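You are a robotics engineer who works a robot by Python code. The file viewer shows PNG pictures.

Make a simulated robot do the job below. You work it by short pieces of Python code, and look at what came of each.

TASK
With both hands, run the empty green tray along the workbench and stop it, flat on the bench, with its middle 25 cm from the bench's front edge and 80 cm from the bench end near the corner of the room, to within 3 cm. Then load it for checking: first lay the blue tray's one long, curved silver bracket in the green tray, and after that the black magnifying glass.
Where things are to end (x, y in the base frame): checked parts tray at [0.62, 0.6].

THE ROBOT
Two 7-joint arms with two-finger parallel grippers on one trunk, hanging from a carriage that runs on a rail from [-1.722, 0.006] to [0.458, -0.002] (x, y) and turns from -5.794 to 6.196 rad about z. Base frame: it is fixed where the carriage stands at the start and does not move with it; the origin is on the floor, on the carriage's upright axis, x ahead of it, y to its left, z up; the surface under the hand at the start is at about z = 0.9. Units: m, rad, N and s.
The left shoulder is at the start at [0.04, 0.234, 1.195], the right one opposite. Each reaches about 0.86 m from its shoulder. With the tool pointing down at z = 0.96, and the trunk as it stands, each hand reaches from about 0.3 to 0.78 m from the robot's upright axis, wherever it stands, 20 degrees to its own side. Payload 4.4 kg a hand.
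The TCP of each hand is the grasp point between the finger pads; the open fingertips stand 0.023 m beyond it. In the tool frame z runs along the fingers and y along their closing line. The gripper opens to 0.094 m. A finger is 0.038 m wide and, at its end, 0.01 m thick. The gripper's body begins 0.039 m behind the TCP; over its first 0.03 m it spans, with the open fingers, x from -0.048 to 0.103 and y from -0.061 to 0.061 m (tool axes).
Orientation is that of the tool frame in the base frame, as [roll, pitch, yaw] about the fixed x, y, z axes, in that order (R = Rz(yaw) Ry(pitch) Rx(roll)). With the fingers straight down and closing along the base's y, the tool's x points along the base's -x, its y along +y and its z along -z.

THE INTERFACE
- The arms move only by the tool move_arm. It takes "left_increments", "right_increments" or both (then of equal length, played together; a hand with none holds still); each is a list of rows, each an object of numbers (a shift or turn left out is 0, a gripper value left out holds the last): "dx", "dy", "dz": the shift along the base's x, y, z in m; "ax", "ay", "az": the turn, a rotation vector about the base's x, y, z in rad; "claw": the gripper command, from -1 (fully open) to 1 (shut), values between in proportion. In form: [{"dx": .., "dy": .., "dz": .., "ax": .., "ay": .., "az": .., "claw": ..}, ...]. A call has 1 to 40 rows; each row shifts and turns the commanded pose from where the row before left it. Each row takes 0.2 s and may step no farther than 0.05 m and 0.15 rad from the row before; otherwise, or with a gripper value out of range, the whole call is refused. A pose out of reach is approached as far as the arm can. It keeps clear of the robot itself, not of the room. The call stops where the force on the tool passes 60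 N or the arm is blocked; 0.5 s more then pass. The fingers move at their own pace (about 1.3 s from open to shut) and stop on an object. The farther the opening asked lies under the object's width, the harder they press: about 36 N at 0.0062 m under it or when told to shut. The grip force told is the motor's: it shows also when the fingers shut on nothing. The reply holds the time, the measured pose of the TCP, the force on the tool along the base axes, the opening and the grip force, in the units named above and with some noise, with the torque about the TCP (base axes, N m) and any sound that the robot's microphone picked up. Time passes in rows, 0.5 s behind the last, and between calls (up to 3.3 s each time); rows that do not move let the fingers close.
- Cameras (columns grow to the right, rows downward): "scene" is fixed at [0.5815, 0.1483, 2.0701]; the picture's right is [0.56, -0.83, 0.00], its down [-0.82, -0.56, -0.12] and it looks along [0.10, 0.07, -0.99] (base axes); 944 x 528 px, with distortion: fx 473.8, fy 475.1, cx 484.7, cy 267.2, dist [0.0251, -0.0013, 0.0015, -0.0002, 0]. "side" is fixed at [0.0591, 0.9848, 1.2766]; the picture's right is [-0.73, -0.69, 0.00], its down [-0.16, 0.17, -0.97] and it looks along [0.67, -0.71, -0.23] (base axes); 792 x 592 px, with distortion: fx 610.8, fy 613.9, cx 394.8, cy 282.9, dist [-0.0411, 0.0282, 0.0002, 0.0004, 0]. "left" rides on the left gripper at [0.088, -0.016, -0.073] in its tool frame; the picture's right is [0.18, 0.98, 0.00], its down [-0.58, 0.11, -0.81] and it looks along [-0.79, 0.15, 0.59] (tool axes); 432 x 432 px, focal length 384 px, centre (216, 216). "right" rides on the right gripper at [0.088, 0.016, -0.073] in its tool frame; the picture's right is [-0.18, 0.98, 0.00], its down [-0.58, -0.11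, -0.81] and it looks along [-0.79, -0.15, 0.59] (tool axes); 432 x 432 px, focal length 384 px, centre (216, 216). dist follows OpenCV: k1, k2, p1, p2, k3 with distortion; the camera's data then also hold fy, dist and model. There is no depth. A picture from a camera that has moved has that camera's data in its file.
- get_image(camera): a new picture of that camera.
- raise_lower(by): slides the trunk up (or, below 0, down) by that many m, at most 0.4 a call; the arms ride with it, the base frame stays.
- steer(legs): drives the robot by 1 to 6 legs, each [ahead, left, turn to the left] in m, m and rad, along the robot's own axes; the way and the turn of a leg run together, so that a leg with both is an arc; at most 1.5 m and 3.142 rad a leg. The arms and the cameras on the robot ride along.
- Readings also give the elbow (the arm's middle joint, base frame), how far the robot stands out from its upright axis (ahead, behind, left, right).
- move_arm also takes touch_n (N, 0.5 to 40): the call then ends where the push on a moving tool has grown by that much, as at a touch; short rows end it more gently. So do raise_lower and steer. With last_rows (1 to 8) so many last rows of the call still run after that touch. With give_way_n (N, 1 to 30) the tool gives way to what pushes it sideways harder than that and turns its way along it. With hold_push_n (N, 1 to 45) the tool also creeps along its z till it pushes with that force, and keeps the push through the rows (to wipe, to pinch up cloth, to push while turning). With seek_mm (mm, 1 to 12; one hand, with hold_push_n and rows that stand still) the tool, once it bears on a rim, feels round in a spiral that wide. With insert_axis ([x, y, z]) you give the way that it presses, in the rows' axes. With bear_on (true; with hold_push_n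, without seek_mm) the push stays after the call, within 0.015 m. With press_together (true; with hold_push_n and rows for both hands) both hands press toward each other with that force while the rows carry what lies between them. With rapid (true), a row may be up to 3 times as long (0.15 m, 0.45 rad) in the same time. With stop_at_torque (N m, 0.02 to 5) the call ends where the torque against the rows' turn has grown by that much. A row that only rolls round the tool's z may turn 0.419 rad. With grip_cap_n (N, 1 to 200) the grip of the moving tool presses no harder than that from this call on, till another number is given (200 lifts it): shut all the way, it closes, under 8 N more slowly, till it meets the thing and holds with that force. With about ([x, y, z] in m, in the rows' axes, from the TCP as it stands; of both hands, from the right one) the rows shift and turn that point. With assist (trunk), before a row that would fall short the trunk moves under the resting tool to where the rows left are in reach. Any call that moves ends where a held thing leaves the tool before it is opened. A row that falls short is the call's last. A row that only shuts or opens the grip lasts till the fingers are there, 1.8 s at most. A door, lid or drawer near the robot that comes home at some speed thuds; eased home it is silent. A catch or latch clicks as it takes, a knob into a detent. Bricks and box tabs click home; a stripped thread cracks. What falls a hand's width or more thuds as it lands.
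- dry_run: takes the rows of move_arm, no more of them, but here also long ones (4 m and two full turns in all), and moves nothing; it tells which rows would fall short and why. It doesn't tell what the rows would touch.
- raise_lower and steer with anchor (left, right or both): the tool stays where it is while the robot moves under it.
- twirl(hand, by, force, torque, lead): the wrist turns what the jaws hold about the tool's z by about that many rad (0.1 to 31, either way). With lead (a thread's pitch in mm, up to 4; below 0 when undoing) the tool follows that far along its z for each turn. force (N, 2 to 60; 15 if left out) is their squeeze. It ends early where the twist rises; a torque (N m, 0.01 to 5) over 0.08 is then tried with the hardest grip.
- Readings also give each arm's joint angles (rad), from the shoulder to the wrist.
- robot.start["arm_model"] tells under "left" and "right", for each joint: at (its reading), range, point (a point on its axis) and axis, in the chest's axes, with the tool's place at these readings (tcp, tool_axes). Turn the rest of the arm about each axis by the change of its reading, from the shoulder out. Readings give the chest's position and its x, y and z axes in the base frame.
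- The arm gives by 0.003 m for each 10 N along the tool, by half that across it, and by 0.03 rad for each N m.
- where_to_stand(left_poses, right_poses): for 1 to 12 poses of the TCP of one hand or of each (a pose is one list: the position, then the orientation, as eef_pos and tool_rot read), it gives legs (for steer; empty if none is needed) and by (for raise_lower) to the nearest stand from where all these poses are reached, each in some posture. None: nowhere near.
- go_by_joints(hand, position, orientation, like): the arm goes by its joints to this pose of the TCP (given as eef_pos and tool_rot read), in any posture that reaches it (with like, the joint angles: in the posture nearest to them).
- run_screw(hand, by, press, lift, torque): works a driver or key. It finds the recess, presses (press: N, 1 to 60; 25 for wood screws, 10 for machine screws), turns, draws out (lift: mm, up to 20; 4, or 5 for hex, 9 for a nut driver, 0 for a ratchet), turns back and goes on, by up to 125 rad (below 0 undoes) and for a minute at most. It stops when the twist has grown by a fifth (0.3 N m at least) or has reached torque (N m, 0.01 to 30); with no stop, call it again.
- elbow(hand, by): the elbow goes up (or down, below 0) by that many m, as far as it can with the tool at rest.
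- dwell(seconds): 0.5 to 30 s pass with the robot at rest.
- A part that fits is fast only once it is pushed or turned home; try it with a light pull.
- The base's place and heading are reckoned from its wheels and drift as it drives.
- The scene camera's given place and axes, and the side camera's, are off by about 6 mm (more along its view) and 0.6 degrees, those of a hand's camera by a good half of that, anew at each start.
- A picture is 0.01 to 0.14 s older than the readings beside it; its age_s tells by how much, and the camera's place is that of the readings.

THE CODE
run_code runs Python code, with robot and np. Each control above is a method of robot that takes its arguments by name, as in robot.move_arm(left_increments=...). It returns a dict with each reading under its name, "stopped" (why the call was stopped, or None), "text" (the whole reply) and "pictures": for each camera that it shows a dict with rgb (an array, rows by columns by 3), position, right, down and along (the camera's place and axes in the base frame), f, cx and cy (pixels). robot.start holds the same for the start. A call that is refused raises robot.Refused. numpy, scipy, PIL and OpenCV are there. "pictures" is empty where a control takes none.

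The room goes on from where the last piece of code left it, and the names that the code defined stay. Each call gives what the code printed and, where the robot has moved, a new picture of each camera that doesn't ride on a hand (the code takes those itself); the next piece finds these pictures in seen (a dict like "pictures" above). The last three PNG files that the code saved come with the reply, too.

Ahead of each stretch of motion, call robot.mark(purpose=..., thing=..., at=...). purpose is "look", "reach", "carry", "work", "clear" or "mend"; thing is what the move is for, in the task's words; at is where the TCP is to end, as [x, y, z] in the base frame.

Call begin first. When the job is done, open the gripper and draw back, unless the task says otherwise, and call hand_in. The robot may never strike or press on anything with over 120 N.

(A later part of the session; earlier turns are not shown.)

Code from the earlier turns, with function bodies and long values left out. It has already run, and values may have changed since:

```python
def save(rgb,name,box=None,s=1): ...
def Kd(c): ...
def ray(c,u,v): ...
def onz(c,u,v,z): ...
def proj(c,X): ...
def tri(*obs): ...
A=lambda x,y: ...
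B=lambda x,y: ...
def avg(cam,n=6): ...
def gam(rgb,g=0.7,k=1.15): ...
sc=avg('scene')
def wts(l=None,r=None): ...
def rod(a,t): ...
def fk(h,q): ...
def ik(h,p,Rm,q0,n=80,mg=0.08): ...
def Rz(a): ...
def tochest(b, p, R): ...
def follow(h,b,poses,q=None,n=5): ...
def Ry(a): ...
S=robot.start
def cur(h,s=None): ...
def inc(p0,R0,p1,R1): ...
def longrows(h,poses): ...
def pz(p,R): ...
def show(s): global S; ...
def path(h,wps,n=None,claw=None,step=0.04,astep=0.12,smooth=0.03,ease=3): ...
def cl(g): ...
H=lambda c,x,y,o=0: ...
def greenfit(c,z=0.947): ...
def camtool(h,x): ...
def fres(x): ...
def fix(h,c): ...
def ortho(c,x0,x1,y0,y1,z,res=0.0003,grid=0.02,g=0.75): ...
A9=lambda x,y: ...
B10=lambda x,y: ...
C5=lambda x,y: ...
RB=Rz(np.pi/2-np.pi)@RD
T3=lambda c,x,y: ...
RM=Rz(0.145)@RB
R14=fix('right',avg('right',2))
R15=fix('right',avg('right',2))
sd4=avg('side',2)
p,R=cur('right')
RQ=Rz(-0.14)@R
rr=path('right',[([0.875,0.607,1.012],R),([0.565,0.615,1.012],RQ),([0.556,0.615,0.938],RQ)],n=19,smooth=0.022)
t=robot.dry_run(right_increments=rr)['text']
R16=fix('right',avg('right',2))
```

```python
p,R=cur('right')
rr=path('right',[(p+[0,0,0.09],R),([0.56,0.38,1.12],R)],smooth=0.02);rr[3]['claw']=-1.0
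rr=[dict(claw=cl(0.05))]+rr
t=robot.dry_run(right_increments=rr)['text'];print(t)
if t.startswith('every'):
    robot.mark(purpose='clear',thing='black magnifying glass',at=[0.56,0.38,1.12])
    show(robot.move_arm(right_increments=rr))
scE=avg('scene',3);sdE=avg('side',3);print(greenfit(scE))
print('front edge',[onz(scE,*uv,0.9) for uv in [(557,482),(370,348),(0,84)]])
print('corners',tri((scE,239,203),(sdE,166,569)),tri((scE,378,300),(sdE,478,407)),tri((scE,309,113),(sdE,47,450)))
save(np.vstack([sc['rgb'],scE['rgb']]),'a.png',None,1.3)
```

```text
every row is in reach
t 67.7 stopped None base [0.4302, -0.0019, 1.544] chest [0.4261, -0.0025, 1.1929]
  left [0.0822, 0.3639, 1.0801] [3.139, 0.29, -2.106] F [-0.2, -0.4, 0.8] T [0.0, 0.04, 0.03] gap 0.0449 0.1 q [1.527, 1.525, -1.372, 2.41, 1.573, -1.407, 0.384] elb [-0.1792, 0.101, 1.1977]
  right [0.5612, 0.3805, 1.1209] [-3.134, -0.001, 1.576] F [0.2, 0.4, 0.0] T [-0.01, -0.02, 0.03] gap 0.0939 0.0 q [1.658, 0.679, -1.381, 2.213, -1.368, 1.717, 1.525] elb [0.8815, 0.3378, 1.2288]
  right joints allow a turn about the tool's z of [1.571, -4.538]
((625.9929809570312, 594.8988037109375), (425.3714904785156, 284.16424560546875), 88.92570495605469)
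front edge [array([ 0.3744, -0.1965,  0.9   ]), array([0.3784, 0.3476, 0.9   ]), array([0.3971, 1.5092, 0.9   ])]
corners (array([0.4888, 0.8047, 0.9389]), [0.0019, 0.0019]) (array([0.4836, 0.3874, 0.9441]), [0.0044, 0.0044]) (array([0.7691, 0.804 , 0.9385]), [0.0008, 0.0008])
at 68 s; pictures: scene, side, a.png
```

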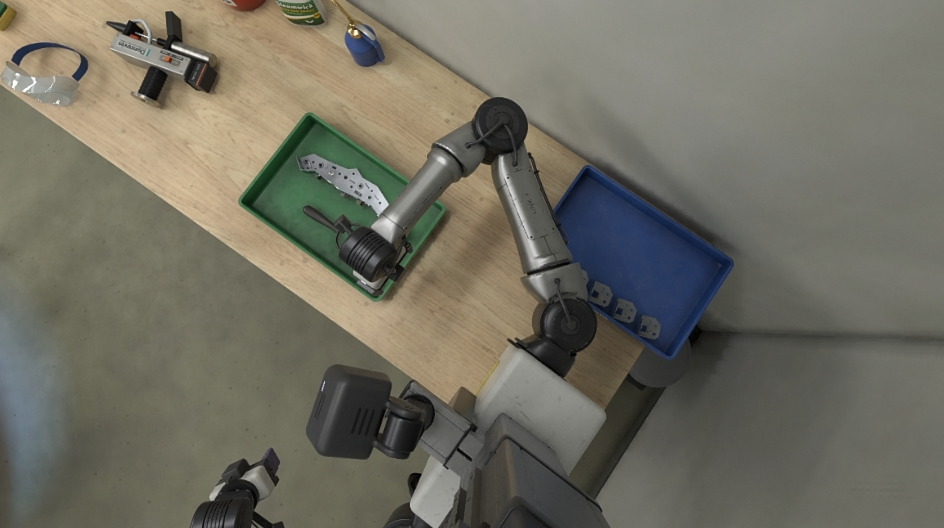

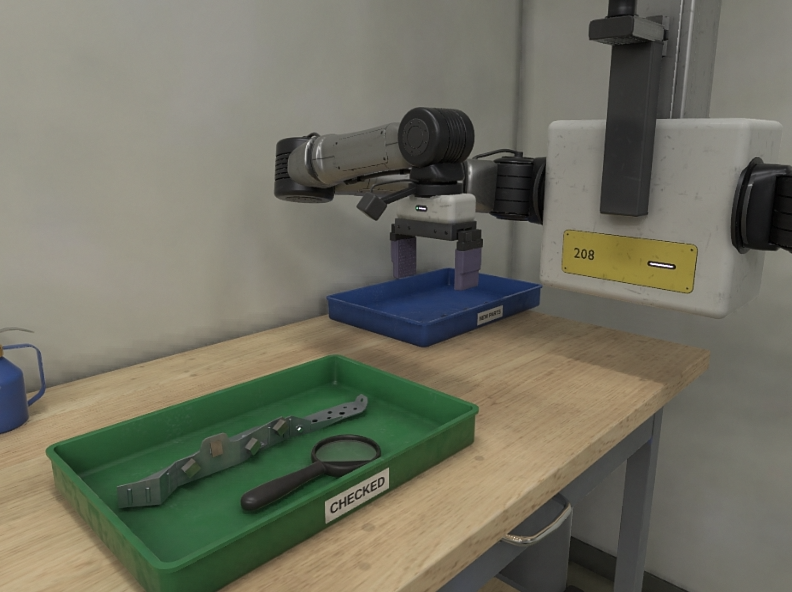

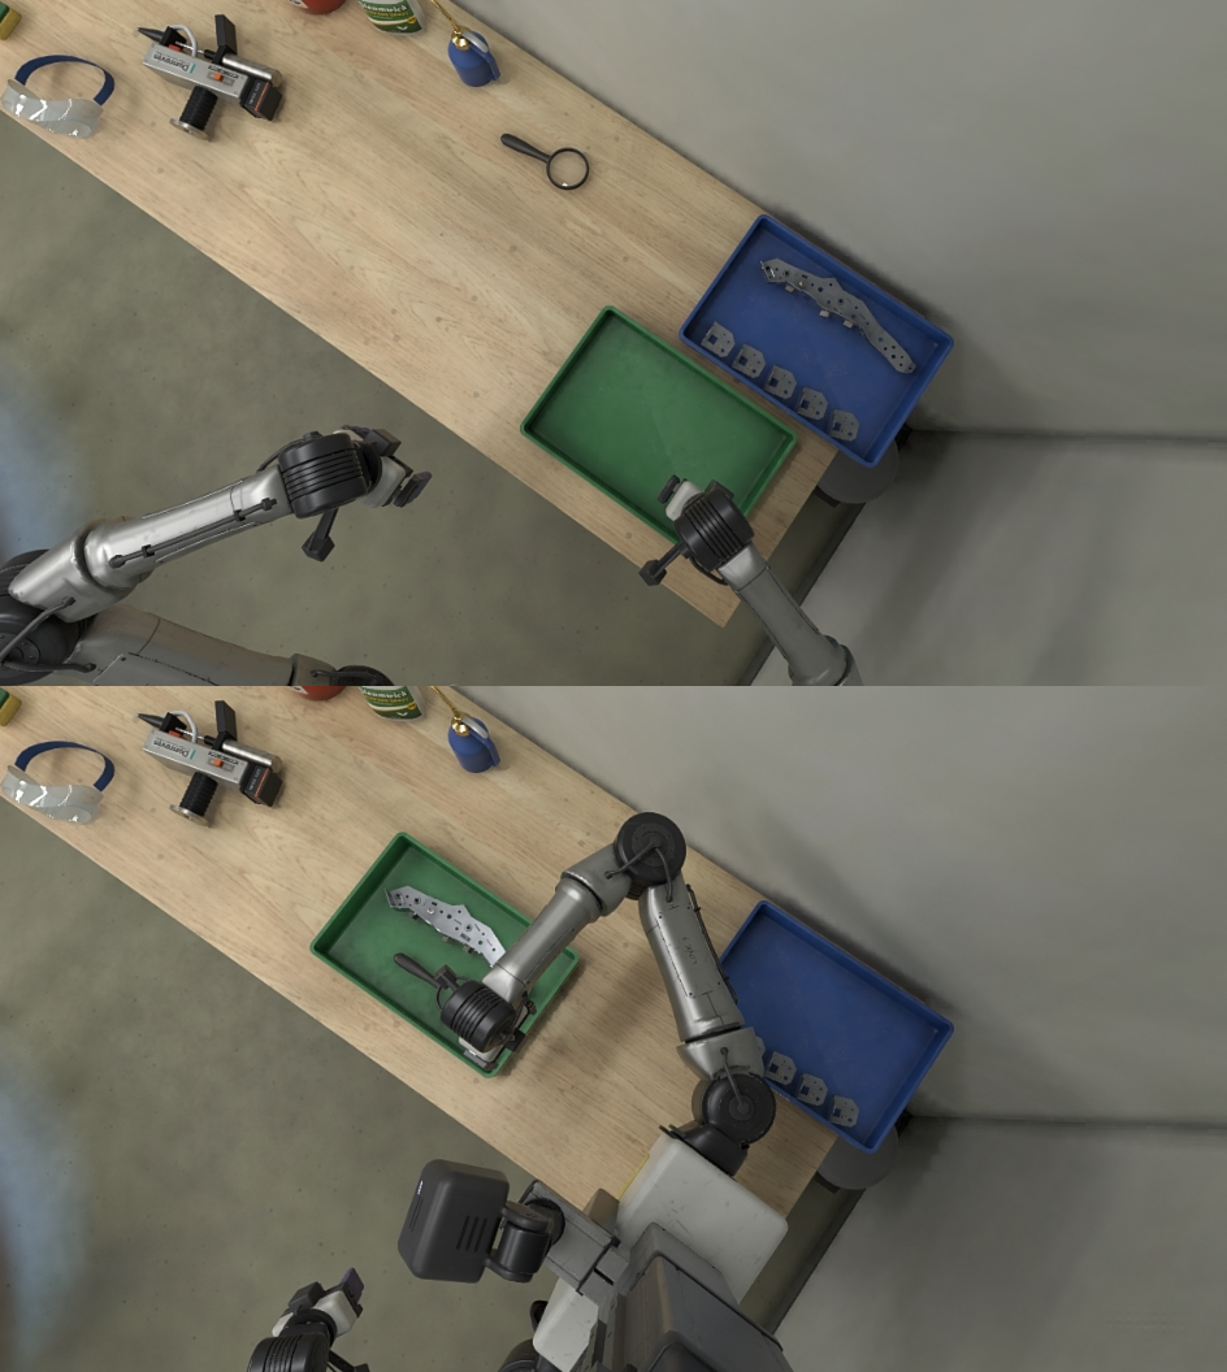

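Request:
hand_in()

```text
Handed in.
```

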